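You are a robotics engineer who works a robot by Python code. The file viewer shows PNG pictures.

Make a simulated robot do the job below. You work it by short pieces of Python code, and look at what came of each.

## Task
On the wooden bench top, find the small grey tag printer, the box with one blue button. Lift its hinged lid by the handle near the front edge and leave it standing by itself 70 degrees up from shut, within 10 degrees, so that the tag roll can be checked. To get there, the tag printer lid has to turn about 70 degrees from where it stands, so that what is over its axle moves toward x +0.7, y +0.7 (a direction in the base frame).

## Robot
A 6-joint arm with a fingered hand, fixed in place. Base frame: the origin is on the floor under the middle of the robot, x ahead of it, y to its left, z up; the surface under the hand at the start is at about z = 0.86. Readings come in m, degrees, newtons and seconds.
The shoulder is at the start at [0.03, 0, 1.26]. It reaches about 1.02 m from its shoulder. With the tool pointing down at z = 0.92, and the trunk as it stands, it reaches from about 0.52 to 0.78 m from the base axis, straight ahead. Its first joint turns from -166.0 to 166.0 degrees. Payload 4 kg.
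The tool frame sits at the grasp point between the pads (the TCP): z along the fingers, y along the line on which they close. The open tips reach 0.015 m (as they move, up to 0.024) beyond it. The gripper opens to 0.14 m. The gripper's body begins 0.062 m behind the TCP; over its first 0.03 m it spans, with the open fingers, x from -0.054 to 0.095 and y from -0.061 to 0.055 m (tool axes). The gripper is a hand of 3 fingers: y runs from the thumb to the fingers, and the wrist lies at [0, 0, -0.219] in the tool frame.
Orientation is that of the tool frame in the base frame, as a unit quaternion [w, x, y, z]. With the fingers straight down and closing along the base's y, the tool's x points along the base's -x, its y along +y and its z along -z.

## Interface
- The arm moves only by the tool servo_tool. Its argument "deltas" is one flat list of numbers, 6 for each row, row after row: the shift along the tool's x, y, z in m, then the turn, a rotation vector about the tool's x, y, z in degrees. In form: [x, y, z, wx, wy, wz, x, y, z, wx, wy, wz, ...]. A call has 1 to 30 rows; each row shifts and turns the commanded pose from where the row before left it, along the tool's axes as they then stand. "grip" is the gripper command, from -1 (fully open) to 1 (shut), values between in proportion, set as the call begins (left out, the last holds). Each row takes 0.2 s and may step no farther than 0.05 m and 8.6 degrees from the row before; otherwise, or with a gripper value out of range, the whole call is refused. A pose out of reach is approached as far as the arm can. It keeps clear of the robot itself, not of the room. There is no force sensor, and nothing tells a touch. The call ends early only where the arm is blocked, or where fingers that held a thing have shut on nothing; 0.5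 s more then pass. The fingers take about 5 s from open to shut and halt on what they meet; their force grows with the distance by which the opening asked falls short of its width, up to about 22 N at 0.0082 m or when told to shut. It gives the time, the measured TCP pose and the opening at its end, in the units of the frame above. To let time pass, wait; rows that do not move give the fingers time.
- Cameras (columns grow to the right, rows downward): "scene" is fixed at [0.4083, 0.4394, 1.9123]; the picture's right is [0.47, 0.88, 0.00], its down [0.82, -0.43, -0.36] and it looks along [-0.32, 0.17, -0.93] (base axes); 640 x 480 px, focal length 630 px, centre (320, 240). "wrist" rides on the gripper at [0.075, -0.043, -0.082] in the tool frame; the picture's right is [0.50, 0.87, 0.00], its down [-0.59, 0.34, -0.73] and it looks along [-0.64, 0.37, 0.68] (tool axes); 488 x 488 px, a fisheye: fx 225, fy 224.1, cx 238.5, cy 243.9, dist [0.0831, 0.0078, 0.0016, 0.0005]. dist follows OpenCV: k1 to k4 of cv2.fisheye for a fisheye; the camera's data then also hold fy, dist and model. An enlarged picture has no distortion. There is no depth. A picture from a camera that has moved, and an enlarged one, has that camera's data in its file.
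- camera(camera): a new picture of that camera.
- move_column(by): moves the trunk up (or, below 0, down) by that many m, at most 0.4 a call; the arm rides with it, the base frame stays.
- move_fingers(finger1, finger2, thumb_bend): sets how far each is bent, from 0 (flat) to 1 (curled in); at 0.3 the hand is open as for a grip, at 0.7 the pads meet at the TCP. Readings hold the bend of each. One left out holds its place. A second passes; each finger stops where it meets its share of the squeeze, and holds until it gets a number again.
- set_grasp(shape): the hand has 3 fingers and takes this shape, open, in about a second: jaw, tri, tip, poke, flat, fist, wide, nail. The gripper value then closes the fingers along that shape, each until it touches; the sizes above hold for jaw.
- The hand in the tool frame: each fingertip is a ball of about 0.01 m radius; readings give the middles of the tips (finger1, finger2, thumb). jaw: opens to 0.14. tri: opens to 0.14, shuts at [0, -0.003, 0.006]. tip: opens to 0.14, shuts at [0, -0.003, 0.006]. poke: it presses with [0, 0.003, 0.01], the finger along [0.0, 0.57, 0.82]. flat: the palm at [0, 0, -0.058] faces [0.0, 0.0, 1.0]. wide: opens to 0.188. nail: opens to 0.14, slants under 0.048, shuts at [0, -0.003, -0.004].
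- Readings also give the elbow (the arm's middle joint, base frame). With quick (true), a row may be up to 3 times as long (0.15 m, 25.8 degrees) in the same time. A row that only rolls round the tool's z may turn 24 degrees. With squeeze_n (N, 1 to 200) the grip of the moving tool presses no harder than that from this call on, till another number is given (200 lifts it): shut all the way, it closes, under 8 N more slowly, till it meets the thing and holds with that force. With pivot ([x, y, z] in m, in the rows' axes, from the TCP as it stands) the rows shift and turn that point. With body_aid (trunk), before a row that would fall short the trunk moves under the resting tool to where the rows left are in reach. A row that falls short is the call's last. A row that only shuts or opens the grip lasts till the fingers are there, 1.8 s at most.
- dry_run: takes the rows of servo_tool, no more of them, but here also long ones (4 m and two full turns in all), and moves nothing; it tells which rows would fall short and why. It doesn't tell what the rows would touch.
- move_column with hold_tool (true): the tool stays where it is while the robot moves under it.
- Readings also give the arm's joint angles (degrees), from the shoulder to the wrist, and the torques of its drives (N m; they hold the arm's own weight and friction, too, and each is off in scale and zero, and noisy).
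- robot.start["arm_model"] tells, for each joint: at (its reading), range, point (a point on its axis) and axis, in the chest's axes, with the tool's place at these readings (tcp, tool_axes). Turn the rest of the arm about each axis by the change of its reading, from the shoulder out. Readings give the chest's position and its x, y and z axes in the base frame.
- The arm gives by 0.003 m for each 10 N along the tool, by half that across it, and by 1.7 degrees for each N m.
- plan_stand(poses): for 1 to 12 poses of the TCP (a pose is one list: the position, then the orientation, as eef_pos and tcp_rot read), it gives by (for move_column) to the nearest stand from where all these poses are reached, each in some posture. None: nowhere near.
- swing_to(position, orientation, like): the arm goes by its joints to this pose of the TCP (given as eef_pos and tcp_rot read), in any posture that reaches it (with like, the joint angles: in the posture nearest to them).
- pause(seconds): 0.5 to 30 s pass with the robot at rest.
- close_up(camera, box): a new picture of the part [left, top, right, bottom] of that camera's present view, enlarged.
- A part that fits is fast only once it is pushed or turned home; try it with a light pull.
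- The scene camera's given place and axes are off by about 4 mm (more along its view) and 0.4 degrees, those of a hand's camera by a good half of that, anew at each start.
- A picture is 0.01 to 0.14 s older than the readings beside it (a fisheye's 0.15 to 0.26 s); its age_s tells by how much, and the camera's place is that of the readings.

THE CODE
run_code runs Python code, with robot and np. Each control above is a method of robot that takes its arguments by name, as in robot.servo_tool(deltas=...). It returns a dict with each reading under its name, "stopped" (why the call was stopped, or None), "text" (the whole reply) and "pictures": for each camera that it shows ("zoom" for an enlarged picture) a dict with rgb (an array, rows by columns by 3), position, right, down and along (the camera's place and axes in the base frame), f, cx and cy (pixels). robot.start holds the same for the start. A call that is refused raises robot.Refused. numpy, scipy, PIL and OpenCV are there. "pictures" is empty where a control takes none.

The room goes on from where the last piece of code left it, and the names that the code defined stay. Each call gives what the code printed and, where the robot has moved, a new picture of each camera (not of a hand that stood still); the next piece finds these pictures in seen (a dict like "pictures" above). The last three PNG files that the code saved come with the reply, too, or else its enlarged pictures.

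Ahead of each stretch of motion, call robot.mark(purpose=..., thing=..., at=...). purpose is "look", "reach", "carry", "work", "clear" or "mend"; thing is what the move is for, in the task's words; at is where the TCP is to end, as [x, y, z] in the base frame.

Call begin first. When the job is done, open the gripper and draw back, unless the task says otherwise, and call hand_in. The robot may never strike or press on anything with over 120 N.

Request:
begin()

```text
The code runs in /workdir/runs/start0.
t: 0.0
eef_pos: [0.0428, 0.355, 1.3714]
tcp_rot: [0.0, 0.0, 1.0, 0.0]
grip_width: 0.1402
shape: jaw
bend: [0.3, 0.3, 0.3]
fingertips: [[0.0699, 0.0396, 0.0056], [-0.0699, 0.0399, 0.0061], [-0.0004, -0.0801, 0.0067]]
joint angles: [-87.9, -12.8, 0.0, 94.0, 0.0, 90.0, -2.1]
joint torques: [-0.19, -7.65, 0.3, -8.38, -0.02, 0.05, 0.02]
elbow: [0.028, -0.0791, 1.6167]
trunk travel left (down, up): [-0.259, 0.331]
chest position: [-0.0001, 0.0003, 1.2594]
chest axes: [[1.0, 0.0, 0.0], [0.0, 1.0, -0.0001], [0.0, 0.0001, 1.0]]
at 0 s; pictures: scene, wrist
```

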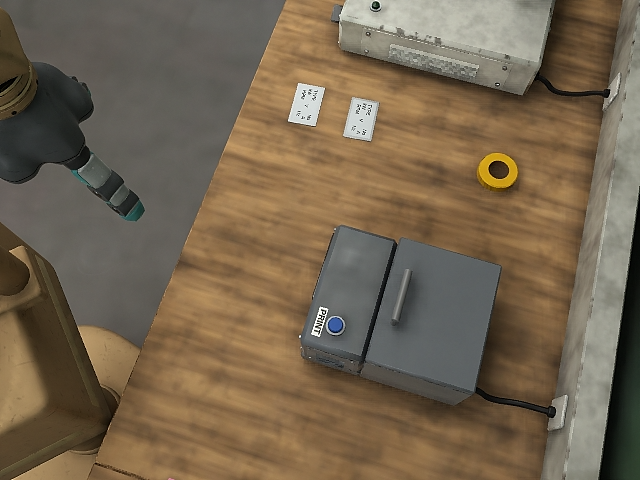

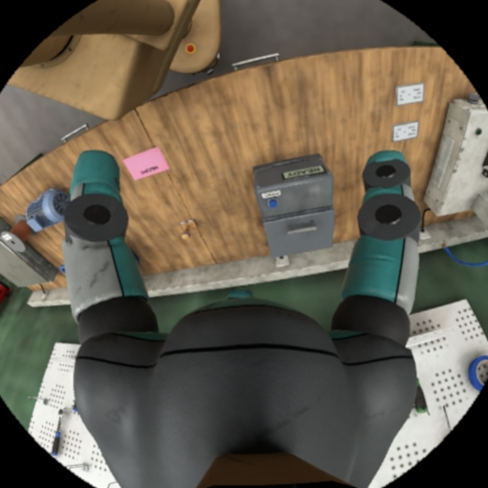

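```python
from PIL import Image
import json
s=robot.start
for k,v in s.items():
    if k not in('pictures','text'): print(k,v)
for c,p in s['pictures'].items():
    print(c,{k:v for k,v in p.items() if k!='rgb'})
z1=robot.close_up(camera='scene',box=[280,200,520,420])
print(z1['text'])
p=z1['pictures']['zoom'];print({k:v for k,v in p.items() if k!='rgb'},p['rgb'].shape)
Image.fromarray(p['rgb']).save('z1.png')
z2=robot.close_up(camera='wrist',box=[235,140,355,270])
p=z2['pictures']['zoom'];print({k:v for k,v in p.items() if k!='rgb'},p['rgb'].shape)
Image.fromarray(p['rgb']).save('z2.png')
```

```text
stopped None
t 0.0
eef_pos [0.0428, 0.355, 1.3714]
tcp_rot [0.0, 0.0, 1.0, 0.0]
grip_width 0.1402
shape jaw
bend [0.3, 0.3, 0.3]
fingertips [[0.0699, 0.0396, 0.0056], [-0.0699, 0.0399, 0.0061], [-0.0004, -0.0801, 0.0067]]
joint angles [-87.9, -12.8, 0.0, 94.0, 0.0, 90.0, -2.1]
joint torques [-0.19, -7.65, 0.3, -8.38, -0.02, 0.05, 0.02]
elbow [0.028, -0.0791, 1.6167]
trunk travel left (down, up) [-0.259, 0.331]
chest position [-0.0001, 0.0003, 1.2594]
chest axes [[1.0, 0.0, 0.0], [0.0, 1.0, -0.0001], [0.0, 0.0001, 1.0]]
arm_model {'at': [-87.92, -12.79, 0.0, 93.97, 0.0, 90.0, -2.08], 'range': [[-164.0, 164.0], [-52.0, 84.0], [0.0, 0.0], [28.0, 167.0], [-164.0, 164.0], [-115.0, 115.0], [-172.0, 172.0]], 'point': [[0.03, -0.0001, -0.1654], [0.03, -0.0002, 0.0002], [0.0291, -0.0243, 0.1067], [0.027, -0.0807, 0.3552], [0.0392, 0.2542, 0.332], [0.0428, 0.3542, 0.332], [0.0428, 0.3542, 0.267]], 'axis': [[0.0, 0.0001, -1.0], [0.0, 0.0, 0.0], [0.0, 0.0, 0.0], [0.0, 0.0, 0.0], [0.0363, 0.9994, 0.0001], [-0.9993, 0.0363, -0.0001], [0.0001, 0.0002, -1.0]], 'slides': [False, False, False, False, False, False, False], 'tcp': [0.0428, 0.3542, 0.113], 'tool_axes': [[-1.0, 0.0, -0.0001], [0.0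, 1.0, 0.0002], [0.0001, 0.0002, -1.0]]}
scene {'position': array([0.4083, 0.4394, 1.9123]), 'right': array([0.4663, 0.8846, 0.    ]), 'down': array([ 0.8242, -0.4345, -0.3631]), 'along': array([-0.3212,  0.1693, -0.9317]), 'f': 629.5, 'cx': 320.0, 'cy': 240.0, 'age_s': 0.02}
wrist {'position': array([-0.0325,  0.3124,  1.4561]), 'right': array([-5.009e-01,  8.655e-01, -7.000e-04]), 'down': array([0.5877, 0.3408, 0.7338]), 'along': array([ 0.6353,  0.3671, -0.6794]), 'f': 225.0, 'cx': 238.5, 'cy': 243.9, 'fy': 224.1, 'dist': array([0.0831, 0.0078, 0.0016, 0.0005]), 'model': 'fisheye', 'age_s': 0.24}
2.18 times; it has an f, cx and cy of its own
{'position': array([0.4083, 0.4394, 1.9123]), 'right': array([0.4663, 0.8846, 0.    ]), 'down': array([ 0.8242, -0.4345, -0.3631]), 'along': array([-0.3212,  0.1693, -0.9317]), 'f': 1373.5, 'cx': 145.5, 'cy': 87.3, 'age_s': 0.02} (480, 640, 3)
{'position': array([-0.0325,  0.3124,  1.4561]), 'right': array([-5.009e-01,  8.655e-01, -7.000e-04]), 'down': array([0.5877, 0.3408, 0.7338]), 'along': array([ 0.6353,  0.3671, -0.6794]), 'f': 747.4, 'cx': 29.8, 'cy': 394.2, 'age_s': 0.24} (488, 488, 3)
at 0 s; pictures: z1.png, z2.png
```

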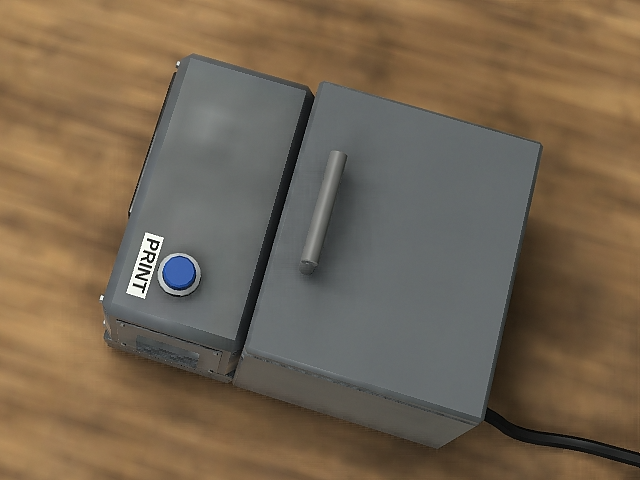

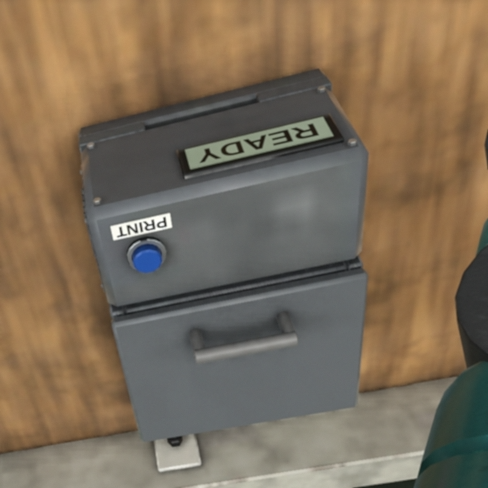

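```python
Z1=z1['pictures']['zoom'];Z2=z2['pictures']['zoom']
def ray(p,u,v):
    d=np.array(p['right'])*(u-p['cx'])/p['f']+np.array(p['down'])*(v-p['cy'])/p.get('fy',p['f'])+np.array(p['along'])
    return np.array(p['position']),d/np.linalg.norm(d)
def tri(*rs):
    A=np.zeros((3,3));b=np.zeros(3)
    for o,d in rs:
        M=np.eye(3)-np.outer(d,d);A+=M;b+=M@o
    x=np.linalg.solve(A,b)
    return x,[np.linalg.norm(np.cross(x-o,d)) for o,d in rs]
def onz(p,u,v,z):
    o,d=ray(p,u,v);return o+d*(z-o[2])/d[2]
np.set_printoptions(precision=4,suppress=True)
pts={'btn':((178,271),(147,259)),'lidFL':((322,83),(366,272)),'lidFR':((243,351),(113,323)),'lidBR':((483,419),(143,440)),'lidBL':((542,144),(357,405)),'hL':((339,153),(297,339)),'hR':((308,265),(195,356))}
for k,(a,b) in pts.items():
    print(k,*tri(ray(Z1,*a),ray(Z2,*b)))
Z3=robot.close_up(camera='scene',box=[350,255,457,335])['pictures']['zoom']
Image.fromarray(Z3['rgb']).save('z3.png')
Z4=robot.close_up(camera='scene',box=[400,340,507,420])['pictures']['zoom']
Image.fromarray(Z4['rgb']).save('z4.png')
Z5=robot.close_up(camera='wrist',box=[260,195,342,265])['pictures']['zoom']
Image.fromarray(Z5['rgb']).save('z5.png')
```

```text
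btn [0.2219 0.5623 0.997 ] [np.float64(0.0005441617782334375), np.float64(0.0005441617782334865)]
lidFL [0.1486 0.7192 0.9933] [np.float64(0.0012350539906790777), np.float64(0.0012350539906794936)]
lidFR [0.2891 0.5761 0.9961] [np.float64(0.0008054443196374147), np.float64(0.0008054443196374986)]
lidBR [0.402  0.6925 0.9928] [np.float64(0.0010911727142855552), np.float64(0.0010911727142857198)]
lidBL [0.2609 0.8334 0.993 ] [np.float64(0.0011222868562595228), np.float64(0.0011222868562596104)]
hL [0.2077 0.6929 1.0285] [np.float64(0.0009558697815010103), np.float64(0.0009558697815010032)]
hR [0.264  0.6366 1.0263] [np.float64(7.412329870150387e-05), np.float64(7.412329870161098e-05)]
at 0 s; pictures: z3.png, z4.png, z5.png
```

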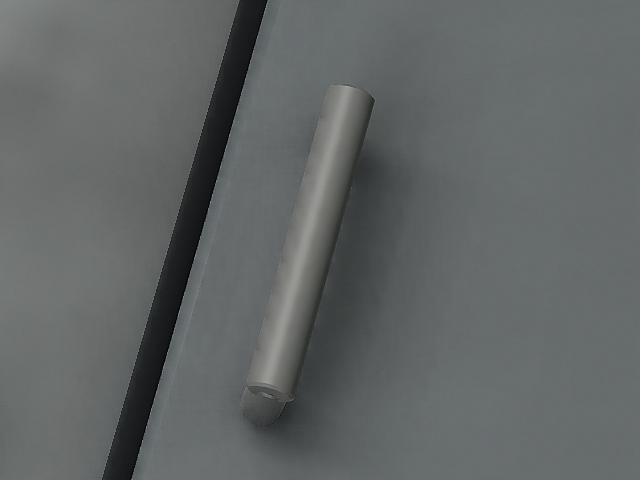

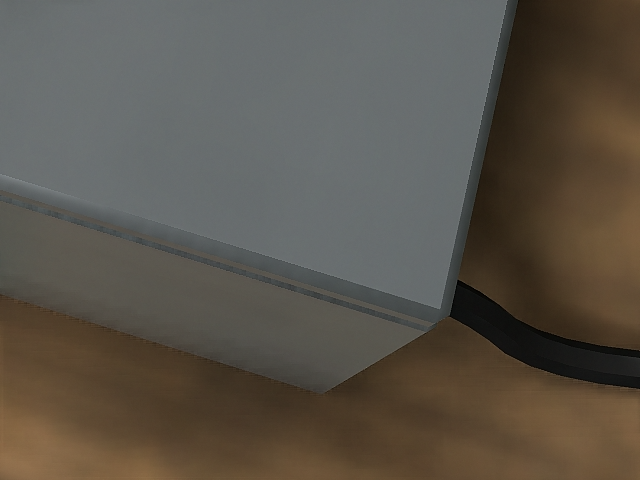

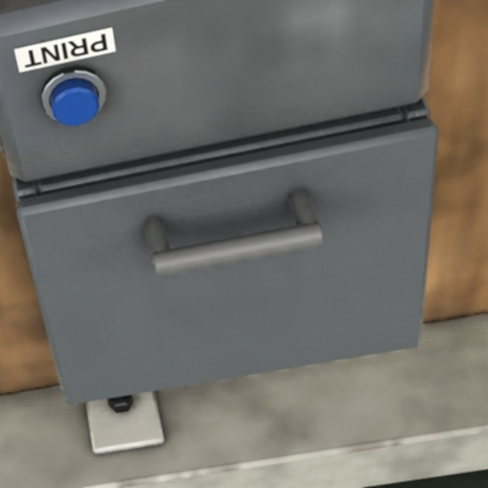

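```python
Z6=robot.close_up(camera='scene',box=[0,100,180,235])['pictures']['zoom']
Image.fromarray(Z6['rgb']).save('z6.png')
W0=robot.camera(camera='wrist')['pictures']['wrist']
Image.fromarray(W0['rgb']).resize((976,976),Image.LANCZOS).save('w0.png')
Z7=robot.close_up(camera='scene',box=[290,320,397,400])['pictures']['zoom']
Image.fromarray(Z7['rgb']).save('z7.png')
```

```text
at 0 s; pictures: z6.png, w0.png, z7.png
```

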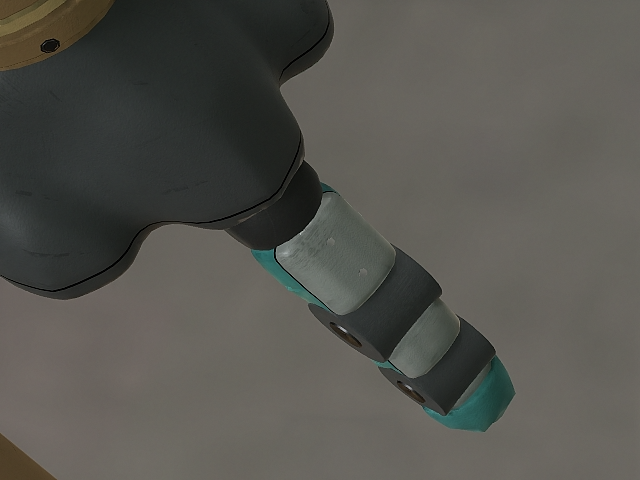

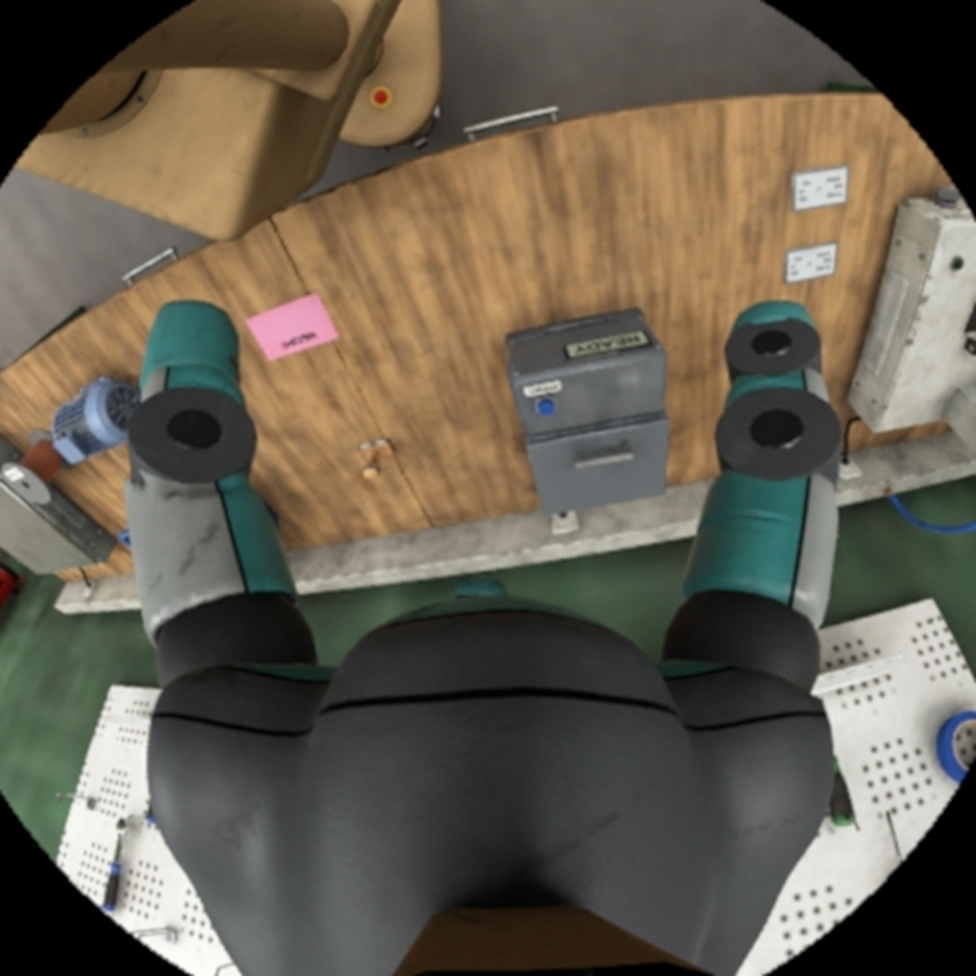

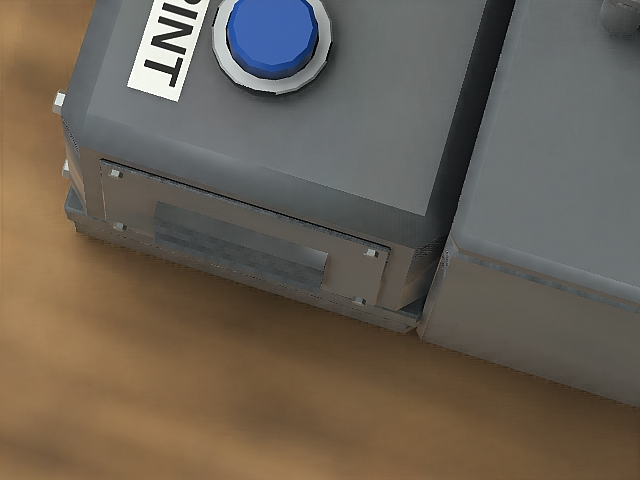

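```python
import cv2
from scipy.spatial.transform import Rotation as Rot
def fray(p,u,v):
    K=np.array([[p['f'],0,p['cx']],[0,p['fy'],p['cy']],[0,0,1.]])
    x,y=cv2.fisheye.undistortPoints(np.array([[[u,v]]],float),K,np.array(p['dist']))[0,0]
    d=p['right']*x+p['down']*y+p['along'];return np.array(p['position']),d/np.linalg.norm(d)
def q2R(q): return Rot.from_quat([q[1],q[2],q[3],q[0]]).as_matrix()
def R2q(R):
    q=Rot.from_matrix(R).as_quat();return [q[3],q[0],q[1],q[2]]
P0=np.array(s['eef_pos']);R0=q2R(s['tcp_rot'])
def toolray(u,v):
    o,d=fray(W0,(u+.5)/2-.5,(v+.5)/2-.5);return R0.T@(o-P0),R0.T@d
rad=np.array([.866,.5,0]);nrm=np.array([.5,-.866,0])
for nm,(u,v) in {'j2':(777,430),'j2in':(716,432),'j2out':(840,432),'j3':(771,343),'j3in':(725,347),'j3out':(820,347),'j1':(742,660)}.items():
    o,d=toolray(u,v)
    for off in(0.010,0.012):
        x=o+d*(off-o@nrm)/(d@nrm);print(nm,off,round(x@rad,4),round(x[2],4))
for nm,(u,v) in {'tip':(772,301),'j1in':(666,650),'j1out':(820,650),'l1in':(695,540),'l1out':(836,540)}.items():
    o,d=toolray(u,v);x=o+d*(0-o@nrm)/(d@nrm);print(nm,round(x@rad,4),round(x[2],4))
U=np.array([np.cos(np.radians(45.2)),np.sin(np.radians(45.2)),0]);Wd=np.array([U[1],-U[0],0]);Zv=np.array([0,0,1.])
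def uw(x): return np.array([x@U,x@Wd,x[2]])
print('handle L',*[uw(tri(ray(Z3,352,94),ray(Z5,321,234))[0])])
print('handle R',*[uw(tri(ray(Z3,269,396),ray(Z5,155,264))[0])])
print('post R base',*[uw(tri(ray(Z3,262,408),ray(Z5,154,225))[0])])
for k,(a,b) in pts.items(): print(k,uw(tri(ray(Z1,*a),ray(Z2,*b))[0]))
def onw(p,u,v,w):
    o,d=ray(p,u,v);return uw(o+d*(w-o@Wd)/(d@Wd))
print(uw(onz(Z4,441,309,0.995)), uw(onz(Z4,324,393,0.86)))
for w in(-0.201,-0.203):
  for px in[(441,309),(449,316),(440,320),(428,330),(324,393)]: print(w,px,onw(Z4,*px,w))
S0=s['pictures']['scene']
for px in[(541,470),(625,10)]: print('wall base',uw(onz(S0,*px,0.86)))
```

```text
j2 0.01 0.0673 -0.0297
j2 0.012 0.0666 -0.0314
j2in 0.01 0.0574 -0.0249
j2in 0.012 0.0569 -0.0268
j2out 0.01 0.0766 -0.0351
j2out 0.012 0.0756 -0.0366
j3 0.01 0.0775 -0.0068
j3 0.012 0.0765 -0.0092
j3in 0.01 0.0687 -0.0023
j3in 0.012 0.0679 -0.0049
j3out 0.01 0.0852 -0.0135
j3out 0.012 0.0839 -0.0157
j1 0.01 0.0474 -0.0658
j1 0.012 0.0473 -0.0664
tip 0.0917 0.0216
j1in 0.0367 -0.0579
j1out 0.0597 -0.065
l1in 0.0469 -0.0392
l1out 0.0696 -0.0485
handle L [ 0.6385 -0.3407  1.0271]
handle R [ 0.6382 -0.2618  1.0265]
post R base [ 0.6384 -0.2656  0.9994]
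btn [ 0.5553 -0.2387  0.997 ]
lidFL [ 0.615  -0.4013  0.9933]
lidFR [ 0.6125 -0.2008  0.9961]
lidBR [ 0.7747 -0.2027  0.9928]
lidBL [ 0.7752 -0.4021  0.993 ]
hL [ 0.638  -0.3409  1.0285]
hR [ 0.6377 -0.2613  1.0263]
[ 0.7731 -0.2037  0.995 ] [ 0.7729 -0.1994  0.86  ]
-0.201 (441, 309) [ 0.7706 -0.201   1.0082]
-0.201 (449, 316) [ 0.7737 -0.201   1.003 ]
-0.201 (440, 320) [ 0.7734 -0.201   0.9952]
-0.201 (428, 330) [ 0.7741 -0.201   0.9791]
-0.201 (324, 393) [ 0.7745 -0.201   0.8504]
-0.203 (441, 309) [ 0.7725 -0.203   0.9982]
-0.203 (449, 316) [ 0.7757 -0.203   0.993 ]
-0.203 (440, 320) [ 0.7753 -0.203   0.9851]
-0.203 (428, 330) [ 0.7761 -0.203   0.9688]
-0.203 (324, 393) [ 0.7764 -0.203   0.8387]
wall base [ 0.9248 -0.1428  0.86  ]
wall base [ 0.9387 -1.0925  0.86  ]
at 0 s; pictures: none, as the robot has not moved
```

```python
def B(u,w,z): return u*U+w*Wd+z*Zv
def rot(ax,deg): return Rot.from_rotvec(np.array(ax)*np.radians(deg)).as_matrix()
Rdown=np.column_stack([np.cross(U,-Zv),U,-Zv])
AX=np.cross(Zv,U)  # opening turn: top moves to +U
def Rh(t,sd):
    # t: wrist toward front, sd: wrist toward +W
    return rot(AX,-t)@rot(np.cross(Zv,Wd),sd)@Rdown
H=B(0.775,-0.3015,0.988);C0=B(0.6383,-0.3012,1.0268)
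def barpos(a): return H+rot(AX,a)@(C0-H)
off=np.array([0,-0.005,0.003])
def pose(a,t,sd):
    R=Rh(t,sd);return barpos(a)-R@off,R
for sd in(0,10,15,20,25,30):
  for t in(-5,0,4,8,12):
    p,R=pose(70,t,sd);wr=p-0.219*R[:,2]
    p0,R0_=pose(0,30,sd)
    try:
        r=robot.plan_stand(poses=[list(p)+R2q(R),list(p0)+R2q(R0_)]);tx=r['text']
    except Exception as e: tx=str(e)
    print(sd,t,round(np.hypot(wr[0]-.03,wr[1]),3),round(wr[2],3),tx[:150].replace('\n',' | '))
```

```text
0 -5 0.833 1.35 by: None
0 0 0.815 1.352 by: None
0 4 0.801 1.352 by: None
0 8 0.787 1.35 by: None
0 12 0.773 1.348 by: None
10 -5 0.818 1.347 by: None
10 0 0.801 1.348 by: None
10 4 0.786 1.348 by: None
10 8 0.772 1.347 by: None
10 12 0.758 1.345 by: 0.1
15 -5 0.812 1.343 by: None
15 0 0.794 1.344 by: None
15 4 0.78 1.344 by: None
15 8 0.766 1.343 by: None
15 12 0.752 1.341 by: 0.0
20 -5 0.805 1.337 by: None
20 0 0.788 1.338 by: None
20 4 0.774 1.338 by: None
20 8 0.761 1.337 by: None
20 12 0.747 1.335 by: 0.0
25 -5 0.799 1.33 by: None
25 0 0.783 1.331 by: None
25 4 0.769 1.331 by: None
25 8 0.756 1.33 by: 0.0
25 12 0.743 1.328 by: 0.0
30 -5 0.794 1.321 by: None
30 0 0.778 1.322 by: None
30 4 0.765 1.322 by: None
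30 8 0.752 1.321 by: 0.0
30 12 0.739 1.319 by: 0.0
at 0 s; pictures: scene, wrist
```

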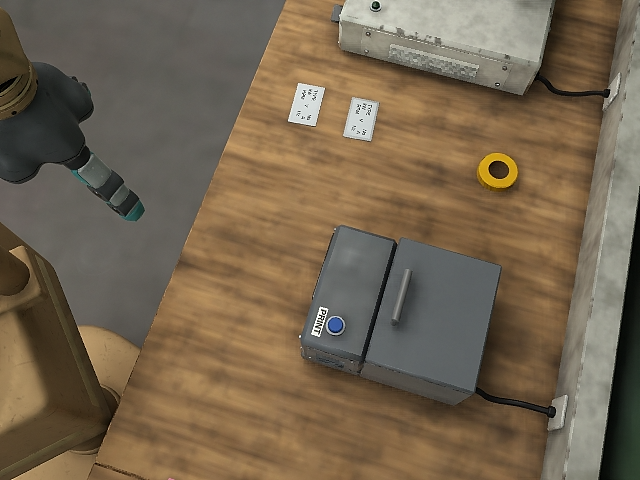

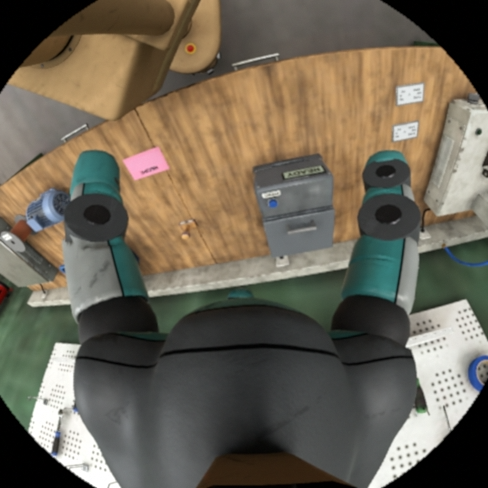

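```python
def rows_from(p,R,poses):
    out=[]
    for q,Q in poses:
        out+=list(R.T@(q-p))+list(np.degrees(Rot.from_matrix(R.T@Q).as_rotvec()));p,R=q,Q
    return [float(x) for x in out]
for sd in(0,15,20,25,30):
  for t in(0,4,8,12):
    ps=[pose(0,30,sd)]+[pose(a,30+(t-30)*a/70,sd) for a in np.arange(5,71,5)]
    p,R=ps[-1];wr=p-0.219*R[:,2]
    r=robot.dry_run(deltas=rows_from(P0,R0,ps))
    print(sd,t,round(np.hypot(wr[0]-.03,wr[1]),3),r['text'][:420].replace('\n',' | '))
```

```text
0 0 0.815 would fall short: row 1, 2, 3, 4, 5, 6, 7, 8, 15 (row 1: the arm would meet the robot's body; short by 0.489 m and 53.0 degrees; no clear posture reaches the last pose from here; it does with the tool turned by [30.0, 0.0, 0.0] degrees about the base axes; with body_aid the robot looks for a place from which the rows are in reach) | fingertips at the last pose, as now bent (base frame): [[0.307, 0.835, 1.128], [0.406, 
0 4 0.801 would fall short: row 1, 2, 3, 4, 5, 6, 7, 8, 9, 15 (row 1: the arm would meet the robot's body; short by 0.489 m and 53.0 degrees; no clear posture reaches the last pose from here; it does with the tool turned by [30.0, 0.0, 1.0] degrees about the base axes; with body_aid the robot looks for a place from which the rows are in reach) | fingertips at the last pose, as now bent (base frame): [[0.307, 0.836, 1.131], [0.40
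0 8 0.787 would fall short: row 1, 2, 3, 4, 5, 6, 7, 8, 9 (row 1: the arm would meet the robot's body; short by 0.489 m and 53.0 degrees; another posture of the arm reaches the last pose; with body_aid the robot looks for a place from which the rows are in reach) | fingertips at the last pose, as now bent (base frame): [[0.307, 0.836, 1.134], [0.407, 0.737, 1.134], [0.273, 0.702, 1.118]]
0 12 0.773 would fall short: row 1, 2, 3, 4, 5, 6, 7, 8, 9 (row 1: the arm would meet the robot's body; short by 0.489 m and 53.0 degrees; another posture of the arm reaches the last pose; with body_aid the robot looks for a place from which the rows are in reach) | fingertips at the last pose, as now bent (base frame): [[0.307, 0.835, 1.138], [0.406, 0.737, 1.138], [0.274, 0.703, 1.113]]
15 0 0.794 would fall short: row 1, 2, 3, 4 (row 1: the arm would meet the robot's body; short by 0.485 m and 50.0 degrees; another posture of the arm reaches the last pose; with body_aid the robot looks for a place from which the rows are in reach) | fingertips at the last pose, as now bent (base frame): [[0.308, 0.834, 1.146], [0.404, 0.739, 1.11], [0.272, 0.702, 1.128]]
15 4 0.78 would fall short: row 1, 2, 3, 4 (row 1: the arm would meet the robot's body; short by 0.485 m and 50.0 degrees; another posture of the arm reaches the last pose; with body_aid the robot looks for a place from which the rows are in reach) | fingertips at the last pose, as now bent (base frame): [[0.308, 0.834, 1.15], [0.405, 0.74, 1.114], [0.272, 0.702, 1.123]]
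15 8 0.766 would fall short: row 1, 2, 3, 4 (row 1: the arm would meet the robot's body; short by 0.485 m and 50.0 degrees; another posture of the arm reaches the last pose; with body_aid the robot looks for a place from which the rows are in reach) | fingertips at the last pose, as now bent (base frame): [[0.307, 0.833, 1.152], [0.406, 0.741, 1.117], [0.273, 0.703, 1.118]]
15 12 0.752 would fall short: row 1, 2, 3, 4 (row 1: the arm would meet the robot's body; short by 0.485 m and 50.0 degrees; another posture of the arm reaches the last pose; with body_aid the robot looks for a place from which the rows are in reach) | fingertips at the last pose, as now bent (base frame): [[0.305, 0.831, 1.155], [0.407, 0.741, 1.12], [0.273, 0.703, 1.113]]
20 0 0.788 would fall short: row 1, 2 (row 1: the arm would meet the robot's body; short by 0.481 m and 51.0 degrees; another posture of the arm reaches the last pose; with body_aid the robot looks for a place from which the rows are in reach) | fingertips at the last pose, as now bent (base frame): [[0.309, 0.833, 1.152], [0.403, 0.741, 1.105], [0.272, 0.702, 1.128]]
20 4 0.774 would fall short: row 1, 2 (row 1: the arm would meet the robot's body; short by 0.481 m and 51.0 degrees; another posture of the arm reaches the last pose; with body_aid the robot looks for a place from which the rows are in reach) | fingertips at the last pose, as now bent (base frame): [[0.309, 0.832, 1.155], [0.404, 0.742, 1.107], [0.272, 0.702, 1.123]]
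20 8 0.761 would fall short: row 1, 2 (row 1: the arm would meet the robot's body; short by 0.481 m and 51.0 degrees; another posture of the arm reaches the last pose; with body_aid the robot looks for a place from which the rows are in reach) | fingertips at the last pose, as now bent (base frame): [[0.307, 0.831, 1.158], [0.405, 0.743, 1.111], [0.273, 0.703, 1.118]]
20 12 0.747 would fall short: row 1, 2 (row 1: the arm would meet the robot's body; short by 0.481 m and 51.0 degrees; another posture of the arm reaches the last pose; with body_aid the robot looks for a place from which the rows are in reach) | fingertips at the last pose, as now bent (base frame): [[0.306, 0.829, 1.161], [0.406, 0.744, 1.114], [0.273, 0.703, 1.113]]
25 0 0.783 every row is in reach | fingertips at the last pose, as now bent (base frame): [[0.311, 0.832, 1.158], [0.401, 0.742, 1.099], [0.271, 0.702, 1.129]]
25 4 0.769 every row is in reach | fingertips at the last pose, as now bent (base frame): [[0.309, 0.831, 1.161], [0.402, 0.744, 1.102], [0.272, 0.702, 1.123]]
25 8 0.756 every row is in reach | fingertips at the last pose, as now bent (base frame): [[0.308, 0.829, 1.164], [0.404, 0.745, 1.105], [0.272, 0.703, 1.118]]
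25 12 0.743 every row is in reach | fingertips at the last pose, as now bent (base frame): [[0.306, 0.827, 1.167], [0.405, 0.747, 1.109], [0.273, 0.703, 1.113]]
30 0 0.778 every row is in reach | fingertips at the last pose, as now bent (base frame): [[0.313, 0.83, 1.163], [0.399, 0.745, 1.094], [0.271, 0.702, 1.129]]
30 4 0.765 every row is in reach | fingertips at the last pose, as now bent (base frame): [[0.311, 0.828, 1.167], [0.401, 0.746, 1.097], [0.272, 0.702, 1.123]]
30 8 0.752 every row is in reach | fingertips at the last pose, as now bent (base frame): [[0.309, 0.826, 1.169], [0.402, 0.748, 1.1], [0.272, 0.703, 1.118]]
30 12 0.739 every row is in reach | fingertips at the last pose, as now bent (base frame): [[0.307, 0.824, 1.172], [0.404, 0.749, 1.104], [0.273, 0.704, 1.113]]
at 0 s; pictures: scene, wrist
```

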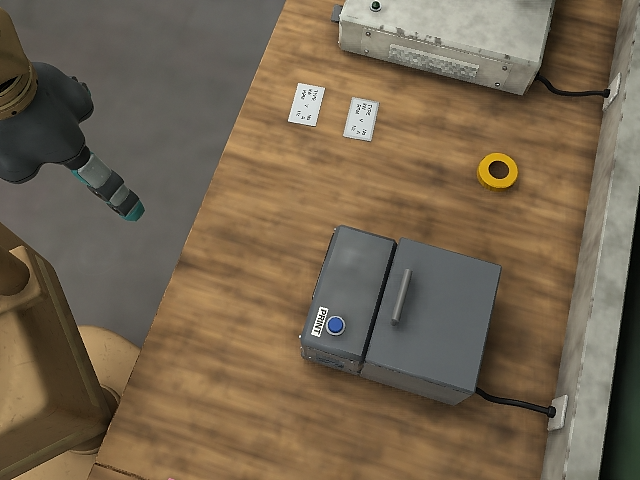

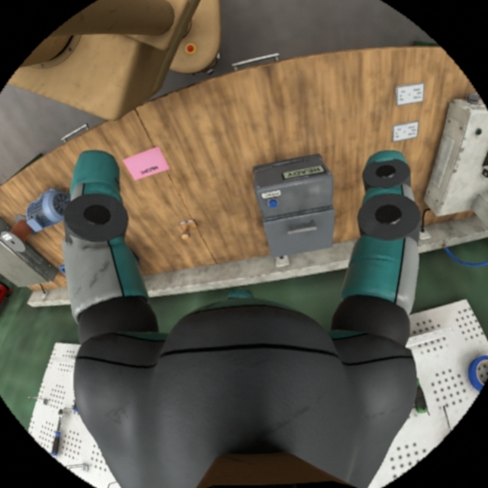

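```python
from scipy.spatial.transform import Slerp
SD=15
pg,Rg=pose(0,30,SD)
ppre=pg-0.06*Rg[:,2]
def bez(P,t):
    P=[np.array(x) for x in P]
    while len(P)>1: P=[a*(1-t)+b*t for a,b in zip(P[:-1],P[1:])]
    return P[0]
def ease(t): return 0.5*t+0.5*(3*t*t-2*t**3)
def approach(c1,N=16):
    sl=Slerp([0,1],Rot.from_matrix([R0,Rg]))
    return [(bez([P0,P0+np.array(c1),ppre-0.09*Rg[:,2],ppre],ease(t)),sl(ease(t)).as_matrix()) for t in np.arange(1,N+1)/N]
for c1 in([0.04,0.1,-0.06],[0.04,0.11,-0.03],[0.04,0.12,0.0]):
    ps=approach(c1);d=np.array(rows_from(P0,R0,ps)).reshape(-1,6)
    print(c1,np.linalg.norm(d[:,:3],axis=1).max(),np.linalg.norm(d[:,3:],axis=1).max())
    ps2=ps+[(pg,Rg)]+[pose(a,30+(3-30)*a/70,SD) for a in np.arange(10,71,10)]
    print(robot.dry_run(deltas=rows_from(P0,R0,ps2))['text'])
print(ppre,pg,Rg)
```

```text
[0.04, 0.1, -0.06] 0.040176595518741816 4.0603312050170715
every row is in reach
fingertips at the last pose, as now bent (base frame): [[0.308, 0.834, 1.149], [0.405, 0.74, 1.113], [0.272, 0.702, 1.125]]
[0.04, 0.11, -0.03] 0.04082582669595495 4.0603312050170715
every row is in reach
fingertips at the last pose, as now bent (base frame): [[0.308, 0.834, 1.149], [0.405, 0.74, 1.113], [0.272, 0.702, 1.125]]
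[0.04, 0.12, 0.0] 0.0415438328450222 4.0603312050170715
would fall short: row 2, 3, 4 (row 2: the arm would meet the robot's body; short by 0.02 m and 3.0 degrees; another posture of the arm reaches the last pose; with body_aid the robot looks for a place from which the rows are in reach)
fingertips at the last pose, as now bent (base frame): [[0.308, 0.834, 1.149], [0.405, 0.74, 1.113], [0.272, 0.702, 1.125]]
[0.2292 0.6351 1.082 ] [0.2386 0.6667 1.0318] [[-0.7766  0.6102  0.1567]
 [ 0.5888  0.6145  0.5251]
 [ 0.2241  0.5    -0.8365]]
at 0 s; pictures: scene, wrist
```

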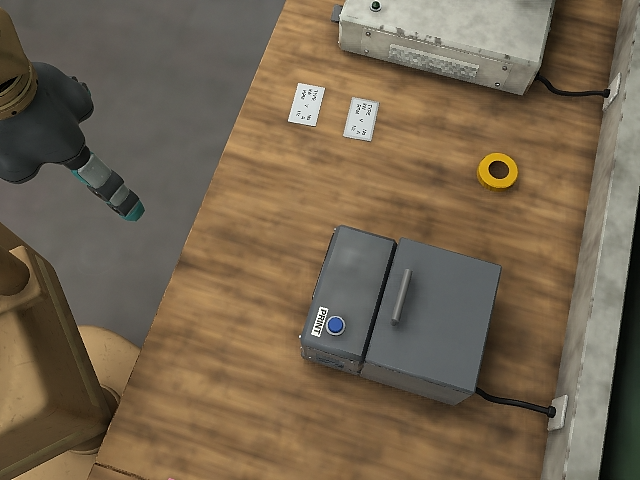

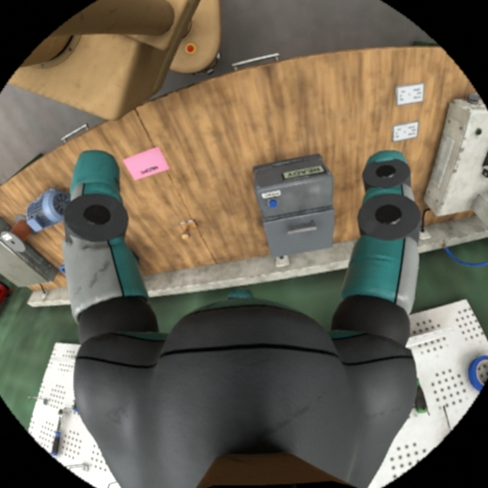

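```python
robot.mark(purpose='reach',thing='tag printer lid handle',at=[float(x) for x in pg])
ps=approach([0.04,0.1,-0.07],17)
print(robot.dry_run(deltas=rows_from(P0,R0,ps))['text'])
r=robot.servo_tool(deltas=rows_from(P0,R0,ps),grip=0.43)
print(r['text']);print(ppre,R2q(Rg))
```

```text
would fall short: row 3 (row 3: the arm would meet the robot's body; short by 0.021 m and 3.0 degrees; another posture of the arm reaches the last pose; with body_aid the robot looks for a place from which the rows are in reach)
fingertips at the last pose, as now bent (base frame): [[0.2, 0.703, 1.114], [0.309, 0.621, 1.083], [0.181, 0.588, 1.038]]
t: 0.9
eef_pos: [0.0501, 0.3723, 1.3597]
tcp_rot: [-0.001, 0.021, 1.0, 0.017]
grip_width: 0.1002
shape: jaw
bend: [0.41, 0.41, 0.42]
fingertips: [[0.0531, 0.03, 0.0045], [-0.0525, 0.0312, 0.0051], [-0.0001, -0.0608, 0.0049]]
joint angles: [-86.8, -10.7, 0.0, 96.6, 0.2, 88.0, -0.9]
joint torques: [-0.19, -8.84, 0.06, -8.59, 0.03, -0.1, 0.06]
elbow: [0.0247, -0.0676, 1.6164]
out of reach, approached as far as the arm can: row 2 (row 2: the arm would meet the robot's body; short by 0.009 m and 1.0 degrees)
joints allow a turn about the tool's z of: [170.0, 0.0]
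trunk travel left (down, up): [-0.259, 0.331]
chest position: [-0.0002, -0.0002, 1.2594]
chest axes: [[1.0, 0.0, 0.0001], [0.0, 1.0, 0.0002], [-0.0001, -0.0002, 1.0]]
[0.2292 0.6351 1.082 ] [np.float64(-0.018780995717739973), np.float64(0.3337030654005484), np.float64(0.8982763583726231), np.float64(0.28528778861168647)]
at 1 s; pictures: scene, wrist
```

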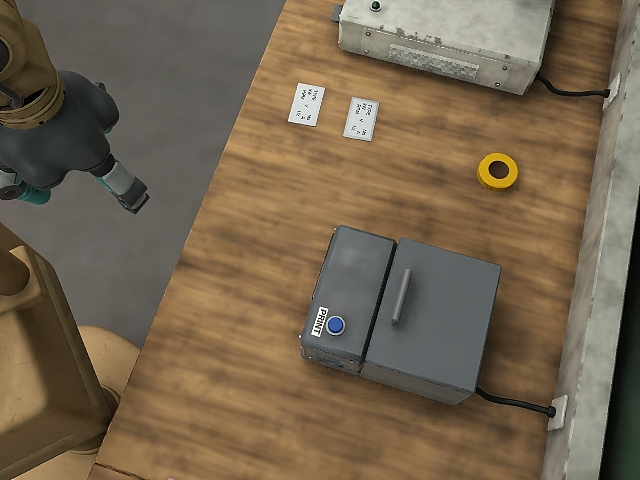

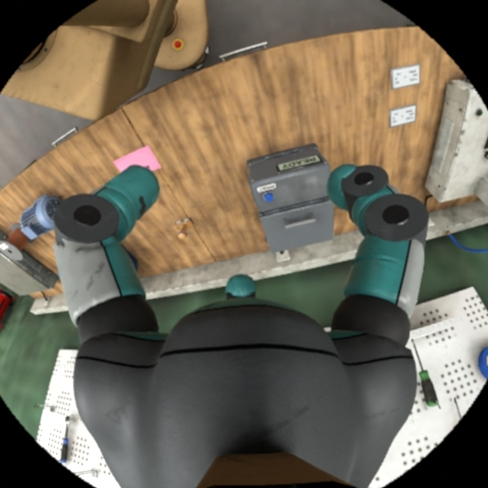

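```python
c=robot.camera(camera='wrist');print(c['text'],[k for k in c])
P1=np.array(r['eef_pos']);R1=q2R(r['tcp_rot'])
for d in([0,0,0,0,0,5],[0,0,0,0,0,-5],[0,0,0,0,0,30],[0,0.02,0.01,-5,0,0],[0,0.02,0.01,-5,0,0,0,0,0,0,0,30],[0,0.04,0.02,-10,0,0,0,0,0,0,0,40],[0,0.04,0.02,0,0,0,0,0,0,0,0,40],[0,0.1,0.06,0,0,0,0,0,0,0,0,40],[0,0.1,0.06,-15,0,0,0,0,0,0,0,40]):
    print(d,robot.dry_run(deltas=d)['text'].split('\n')[0][:170])
```

```text
taken ['stopped', 'text', 'taken', 'pictures']
[0, 0, 0, 0, 0, 5] every row is in reach
[0, 0, 0, 0, 0, -5] every row is in reach
[0, 0, 0, 0, 0, 30] would fall short: row 1 (row 1: the arm would meet the robot's body; short by 0.0 m and 12.0 degrees; another posture of the arm reaches the last pose; with body_aid the 
[0, 0.02, 0.01, -5, 0, 0] would fall short: row 1 (row 1: the arm would meet the robot's body; short by 0.022 m and 5.0 degrees; no clear posture reaches the last pose from here; it does with the 
[0, 0.02, 0.01, -5, 0, 0, 0, 0, 0, 0, 0, 30] would fall short: row 1, 2 (row 1: the arm would meet the robot's body; short by 0.022 m and 5.0 degrees; no clear posture reaches the last pose from here; it does with t
[0, 0.04, 0.02, -10, 0, 0, 0, 0, 0, 0, 0, 40] would fall short: row 1, 2 (row 1: the arm would meet the robot's body; short by 0.044 m and 10.0 degrees; no clear posture reaches the last pose from here; it does with 
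[0, 0.04, 0.02, 0, 0, 0, 0, 0, 0, 0, 0, 40] would fall short: row 1, 2 (row 1: the arm would meet the robot's body; short by 0.044 m and 0.0 degrees; no clear posture reaches the last pose from here; it does with t
[0, 0.1, 0.06, 0, 0, 0, 0, 0, 0, 0, 0, 40] would fall short: row 1, 2 (row 1: the arm would meet the robot's body; short by 0.116 m and 0.0 degrees; no clear posture reaches the last pose from here; it does with t
[0, 0.1, 0.06, -15, 0, 0, 0, 0, 0, 0, 0, 40] would fall short: row 1, 2 (row 1: the arm would meet the robot's body; short by 0.116 m and 15.0 degrees; no clear posture reaches the last pose from here; it does with
at 2 s; pictures: scene, wrist
```

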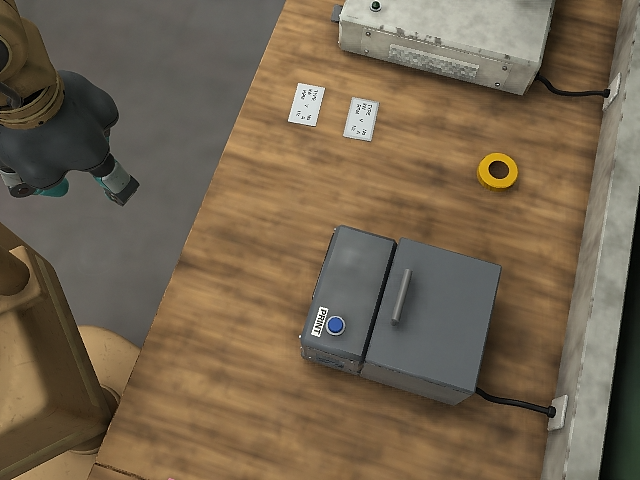

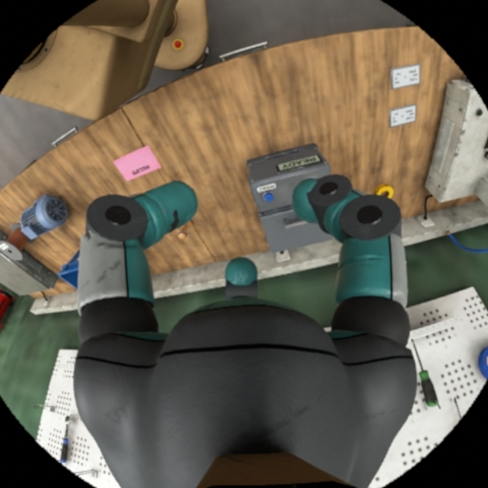

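```python
for i in range(6):
  for sg in(1,-1):
    d=[0.]*6;d[i]=sg*(0.08 if i<3 else 25)
    print(d,robot.dry_run(deltas=d)['text'].split('\n')[0][:260])
x=robot.dry_run(deltas=[0,0,0,0,0,0]);print(x)
W1=robot.camera(camera='wrist')['pictures']['wrist']
Image.fromarray(W1['rgb']).resize((976,976),Image.LANCZOS).save('w1.png')
```

```text
[0.08, 0.0, 0.0, 0.0, 0.0, 0.0] would fall short: row 1 (row 1: the arm would meet the robot's body; short by 0.08 m and 0.0 degrees; no clear posture reaches the last pose from here; it does with the tool turned by [1.0, 30.0, 1.0] degrees about the base axes; with body_aid the robot looks 
[-0.08, 0.0, 0.0, 0.0, 0.0, 0.0] every row is in reach
[0.0, 0.08, 0.0, 0.0, 0.0, 0.0] would fall short: row 1 (row 1: the arm would meet the robot's body; short by 0.046 m and 0.0 degrees; no clear posture reaches the last pose from here; it does with the tool turned by [11.0, 10.0, 0.0] degrees about the base axes; with body_aid the robot look
[0.0, -0.08, 0.0, 0.0, 0.0, 0.0] would fall short: row 1 (row 1: the arm would meet the robot's body; short by 0.08 m and 0.0 degrees; no clear posture reaches the last pose from here; it does with the tool turned by [-10.0, 11.0, 0.0] degrees about the base axes; with body_aid the robot look
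[0.0, 0.0, 0.08, 0.0, 0.0, 0.0] would fall short: row 1 (row 1: the arm would meet the robot's body; short by 0.079 m and 0.0 degrees; no clear posture reaches the last pose from here; it does with the tool turned by [-10.0, 11.0, 0.0] degrees about the base axes; with body_aid the robot loo
[0.0, 0.0, -0.08, 0.0, 0.0, 0.0] would fall short: row 1 (row 1: the arm would meet the robot's body; short by 0.071 m and 0.0 degrees; no clear posture reaches the last pose from here; it does with the tool turned by [1.0, 30.0, 1.0] degrees about the base axes; with body_aid the robot looks
[0.0, 0.0, 0.0, 25, 0.0, 0.0] every row is in reach
[0.0, 0.0, 0.0, -25, 0.0, 0.0] would fall short: row 1 (row 1: the arm would meet the robot's body; short by 0.0 m and 25.0 degrees; no clear posture reaches the last pose from here; it does with the tool turned by [-10.0, 10.0, 5.0] degrees about the base axes; with body_aid the robot look
[0.0, 0.0, 0.0, 0.0, 25, 0.0] every row is in reach
[0.0, 0.0, 0.0, 0.0, -25, 0.0] would fall short: row 1 (row 1: the arm would meet the robot's body; short by 0.0 m and 25.0 degrees; no clear posture reaches the last pose from here; it does with the tool turned by [1.0, 30.0, 1.0] degrees about the base axes; with body_aid the robot looks 
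[0.0, 0.0, 0.0, 0.0, 0.0, 25] would fall short: row 1 (row 1: the arm would meet the robot's body; short by 0.0 m and 5.0 degrees; another posture of the arm reaches the last pose; with body_aid the robot looks for a place from which the rows are in reach)
[0.0, 0.0, 0.0, 0.0, 0.0, -25] would fall short: row 1 (row 1: the arm would meet the robot's body; short by 0.0 m and 5.0 degrees; another posture of the arm reaches the last pose; with body_aid the robot looks for a place from which the rows are in reach)
{'stopped': None, 'text': 'every row is in reach\nfingertips at the last pose, as now bent (base frame): [[0.022, 0.39, 1.355], [0.08, 0.388, 1.355], [0.049, 0.34, 1.354]]', 'every row is in reach': '', 'fingertips at the last pose, as now bent (base frame)': [[0.022, 0.39, 1.355], [0.08, 0.388, 1.355], [0.049, 0.34, 1.354]], 'pictures': {}}
at 2 s; pictures: scene, wrist, w1.png
```

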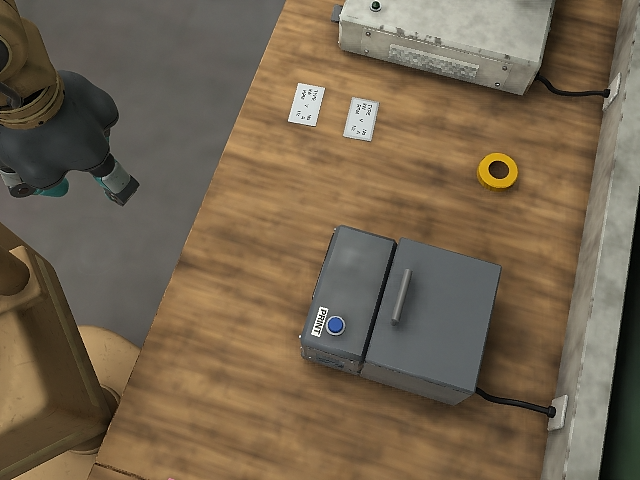

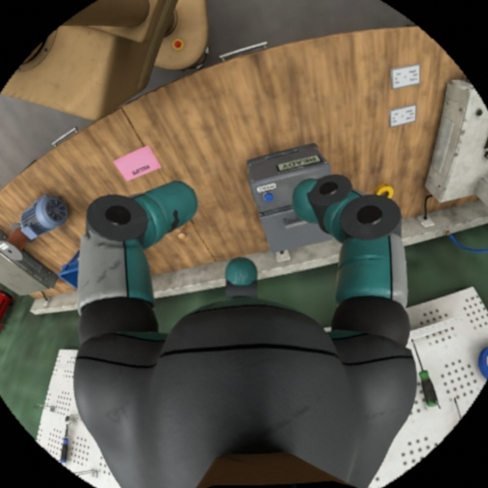

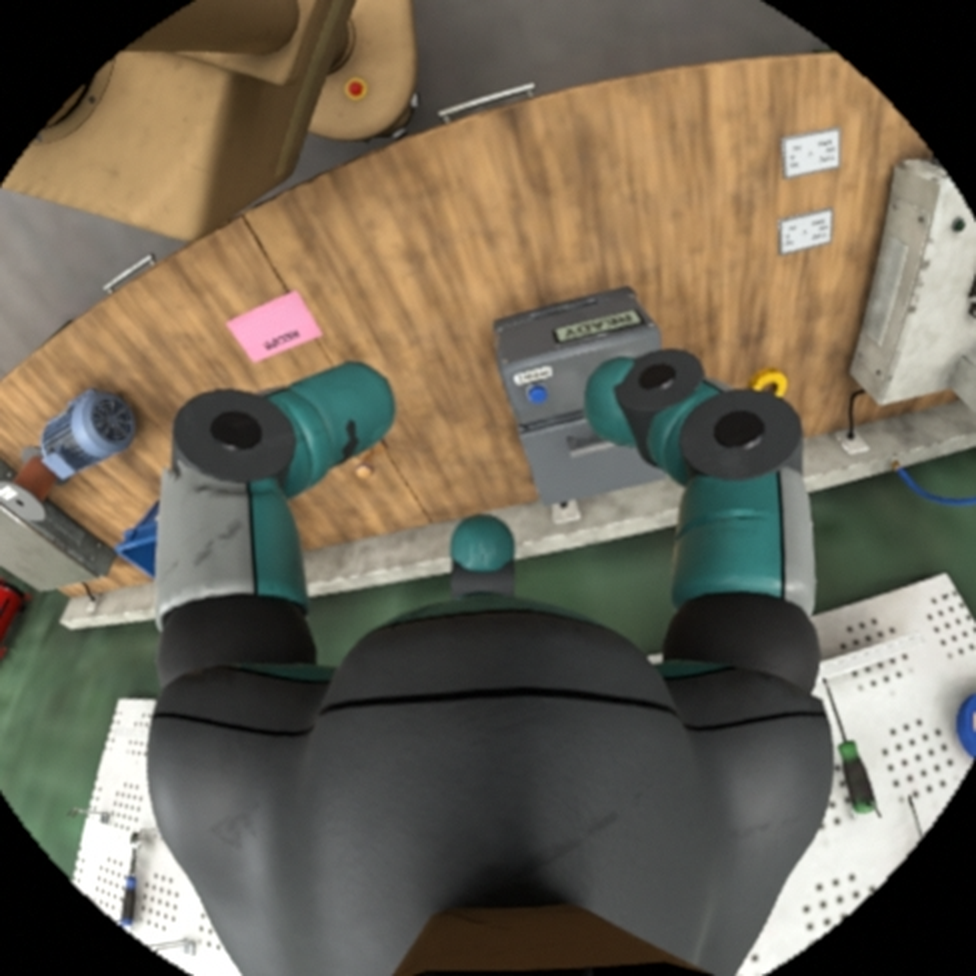

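```python
def fp(u,v,which,off):
    o,d=toolray(u,v)
    rad,nrm=((np.array([.866,.5,0]),np.array([.5,-.866,0])) if which=='f' else (np.array([0,-1.,0]),np.array([1.,0,0])))
    x=o+d*(off-o@nrm)/(d@nrm);return np.array([x@rad,x[2]])
for off in(0.010,0.012):
    print('off',off)
    print('thumb J2 open',fp(194,430,'t',off),'now',fp(235,430,'t',off),fp(173,432,'t',off),fp(295,440,'t',off))
    print('f1 J2 open',fp(777,430,'f',off),'now',fp(739,430,'f',off),'J3 open',fp(771,343,'f',off),'now',fp(657,376,'f',off))
print('thumb tip now',fp(353,405,'t',0),fp(395,405,'t',0),'f tip',fp(627,401,'f',0),fp(585,401,'f',0))
print('thumb distal edges',fp(270,391,'t',0),fp(345,364,'t',0),fp(300,493,'t',0),fp(375,443,'t',0))
print('thumb prox edges',fp(160,520,'t',0),fp(158,610,'t',0),fp(295,530,'t',0),fp(305,600,'t',0))
def onu(p,u,v,uu):
    o,d=ray(p,u,v);return uw(o+d*(uu-o@U)/(d@U))
for px in[(154,226),(158,248),(146,240),(167,238),(300,199),(307,220),(292,210),(314,208),(155,264),(321,234),(238,240),(241,259)]: print(px,onu(Z5,*px,0.6383))
for px in[(300,200),(347,212)]: print(uw(onz(Z3,*px,1.027)))
for px in[(200,240),(212,240)]: print(uw(onz(Z3,*px,0.994)))
```

```text
off 0.01
thumb J2 open [ 0.0636 -0.0278] now [ 0.057  -0.0242] [ 0.0667 -0.03  ] [ 0.0458 -0.021 ]
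f1 J2 open [ 0.0673 -0.0297] now [ 0.0613 -0.0265] J3 open [ 0.0775 -0.0068] now [ 0.0522 -0.0029]
off 0.012
thumb J2 open [ 0.063  -0.0296] now [ 0.0566 -0.0261] [ 0.066  -0.0317] [ 0.0457 -0.023 ]
f1 J2 open [ 0.0666 -0.0314] now [ 0.0608 -0.0283] J3 open [ 0.0765 -0.0092] now [ 0.052  -0.0055]
thumb tip now [0.0363 0.008 ] [0.0254 0.015 ] f tip [0.044  0.0049] [0.0338 0.0115]
thumb distal edges [0.0566 0.0011] [0.0423 0.0237] [ 0.0412 -0.0251] [ 0.0282 -0.0025]
thumb prox edges [ 0.0636 -0.0418] [ 0.0574 -0.0576] [ 0.0398 -0.0341] [ 0.0345 -0.0478]
(154, 226) [ 0.6383 -0.2653  1.0001]
(158, 248) [ 0.6383 -0.2649  1.016 ]
(146, 240) [ 0.6383 -0.26    1.0089]
(167, 238) [ 0.6383 -0.2701  1.0103]
(300, 199) [ 0.6383 -0.336   1.0008]
(307, 220) [ 0.6383 -0.3359  1.0159]
(292, 210) [ 0.6383 -0.3308  1.0073]
(314, 208) [ 0.6383 -0.3408  1.0087]
(155, 264) [ 0.6383 -0.2618  1.0264]
(321, 234) [ 0.6383 -0.3399  1.0269]
(238, 240) [ 0.6383 -0.3025  1.0207]
(241, 259) [ 0.6383 -0.3014  1.0336]
[ 0.6331 -0.3115  1.027 ]
[ 0.6449 -0.3119  1.027 ]
[ 0.6128 -0.3047  0.994 ]
[ 0.6157 -0.3056  0.994 ]
at 2 s; pictures: none, as the robot has not moved
```

```python
def wj(p,R):
    wr=p-0.219*R[:,2];az=np.arctan2(wr[1],wr[0]-.03)
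    e=np.array([np.cos(az),np.sin(az),0]);l=np.cross(Zv,e)
    z=R[:,2];j6=np.degrees(np.arccos(z@e));j5=np.degrees(np.arctan2(z@l,-z[2]))
    Rb=rot(e,j5)@rot(l,j6-90)@np.column_stack([l,e,-Zv])
    M=Rb.T@R;j7=np.degrees(np.arctan2(M[1,0],M[0,0]))
    rr=np.hypot(wr[0]-.03,wr[1])-.1;h=wr[2]-1.2596;D=np.hypot(rr,h);a,b=.364,.336
    ph=np.arctan2(rr,h)
    j2=np.degrees(ph-np.arccos(np.clip((a*a+D*D-b*b)/(2*a*D),-1,1)));j4=np.degrees(ph+np.arccos(np.clip((b*b+D*D-a*a)/(2*b*D),-1,1)))
    return np.round([-np.degrees(az),j2,j4,j5,j6,j7,rr+.1],3)
print(wj(P0,R0),wj(P1,R1))
for p,R in approach([0.04,0.1,-0.06]): print(wj(p,R))
def dr(ps,p=None,R=None): return robot.dry_run(deltas=rows_from(P1 if p is None else p,R1 if R is None else R,ps))['text'].split('\n')[0]
for ang in(-0.5,-1,-2,-4,-8,-15,-40,1,2,4,8,15):
    R=R1@rot([0,1,0],ang);print(ang,wj(P1,R),dr([(P1,R)])[:190])
```

```text
[-87.935 -12.678  94.152   0.     90.     -2.065   0.355] [-86.803 -10.825  96.588   0.182  88.058  -0.794   0.365]
[-87.174 -11.493  95.63    0.128  88.756  -1.368   0.362]
[-86.118  -9.832  97.719   0.297  87.167  -0.564   0.371]
[-84.782  -7.637 100.452   0.515  85.285   0.303   0.382]
[-83.216  -4.845 103.816   0.786  83.16    1.221   0.396]
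[-81.501  -1.418 107.735   1.111  80.847   2.213   0.411]
[-79.736   2.632 112.059   1.479  78.394   3.32    0.428]
[-78.021   7.219 116.582   1.862  75.852   4.59    0.446]
[-76.449  12.179 121.07    2.222  73.267   6.063   0.465]
[-75.089  17.288 125.31    2.511  70.686   7.765   0.482]
[-73.986  22.304 129.147   2.685  68.154   9.697   0.499]
[-73.16   27.001 132.501   2.706  65.719  11.84    0.513]
[-72.609  31.201 135.363   2.552  63.431  14.145   0.525]
[-72.309  34.786 137.765   2.224  61.342  16.535   0.534]
[-72.216  37.702 139.75    1.75   59.505  18.902   0.54 ]
[-72.273  39.946 141.348   1.193  57.969  21.105   0.544]
[-72.409  41.552 142.566   0.641  56.78   22.977   0.546]
-0.5 [-87.102 -10.828  96.588  -0.328  88.053  -0.478   0.365] every row is in reach
-1 [-87.402 -10.83   96.591  -0.839  88.053  -0.161   0.365] every row is in reach
-2 [-88.001 -10.826  96.607  -1.859  88.07    0.472   0.365] every row is in reach
-4 [-89.198 -10.795  96.679  -3.9    88.168   1.734   0.366] would fall short: row 1 (row 1: the arm would meet the robot's body; short by 0.0 m and 4.0 degrees; no clear posture reaches the last pose from here; it does with the tool turned by [-10.0,
-8 [-91.576 -10.634  96.978  -7.963  88.622   4.214   0.366] would fall short: row 1 (row 1: the arm would meet the robot's body; short by 0.0 m and 8.0 degrees; no clear posture reaches the last pose from here; it does with the tool turned by [-10.0,
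-15 [-95.635 -10.041  97.999 -14.967  90.193   8.272   0.369] would fall short: row 1 (row 1: the arm would meet the robot's body; short by 0.0 m and 16.0 degrees; no clear posture reaches the last pose from here; it does with the tool turned by [1.0, 
-40 [-107.902   -4.882  106.34   -38.479  101.418   17.019    0.391] would fall short: row 1 (row 1: the arm would meet the robot's body; short by 0.0 m and 40.0 degrees; no clear posture reaches the last pose from here; with body_aid the robot looks for a pl
1 [-86.204 -10.812  96.598   1.203  88.084  -1.427   0.365] every row is in reach
2 [-85.605 -10.791  96.622   2.223  88.133  -2.059   0.366] every row is in reach
4 [-84.411 -10.724  96.707   4.259  88.294  -3.315   0.366] every row is in reach
8 [-82.043 -10.493  97.035   8.307  88.87   -5.769   0.367] every row is in reach
15 [-78.015  -9.781  98.101  15.264  90.642  -9.749   0.371] every row is in reach
at 2 s; pictures: scene, wrist
```

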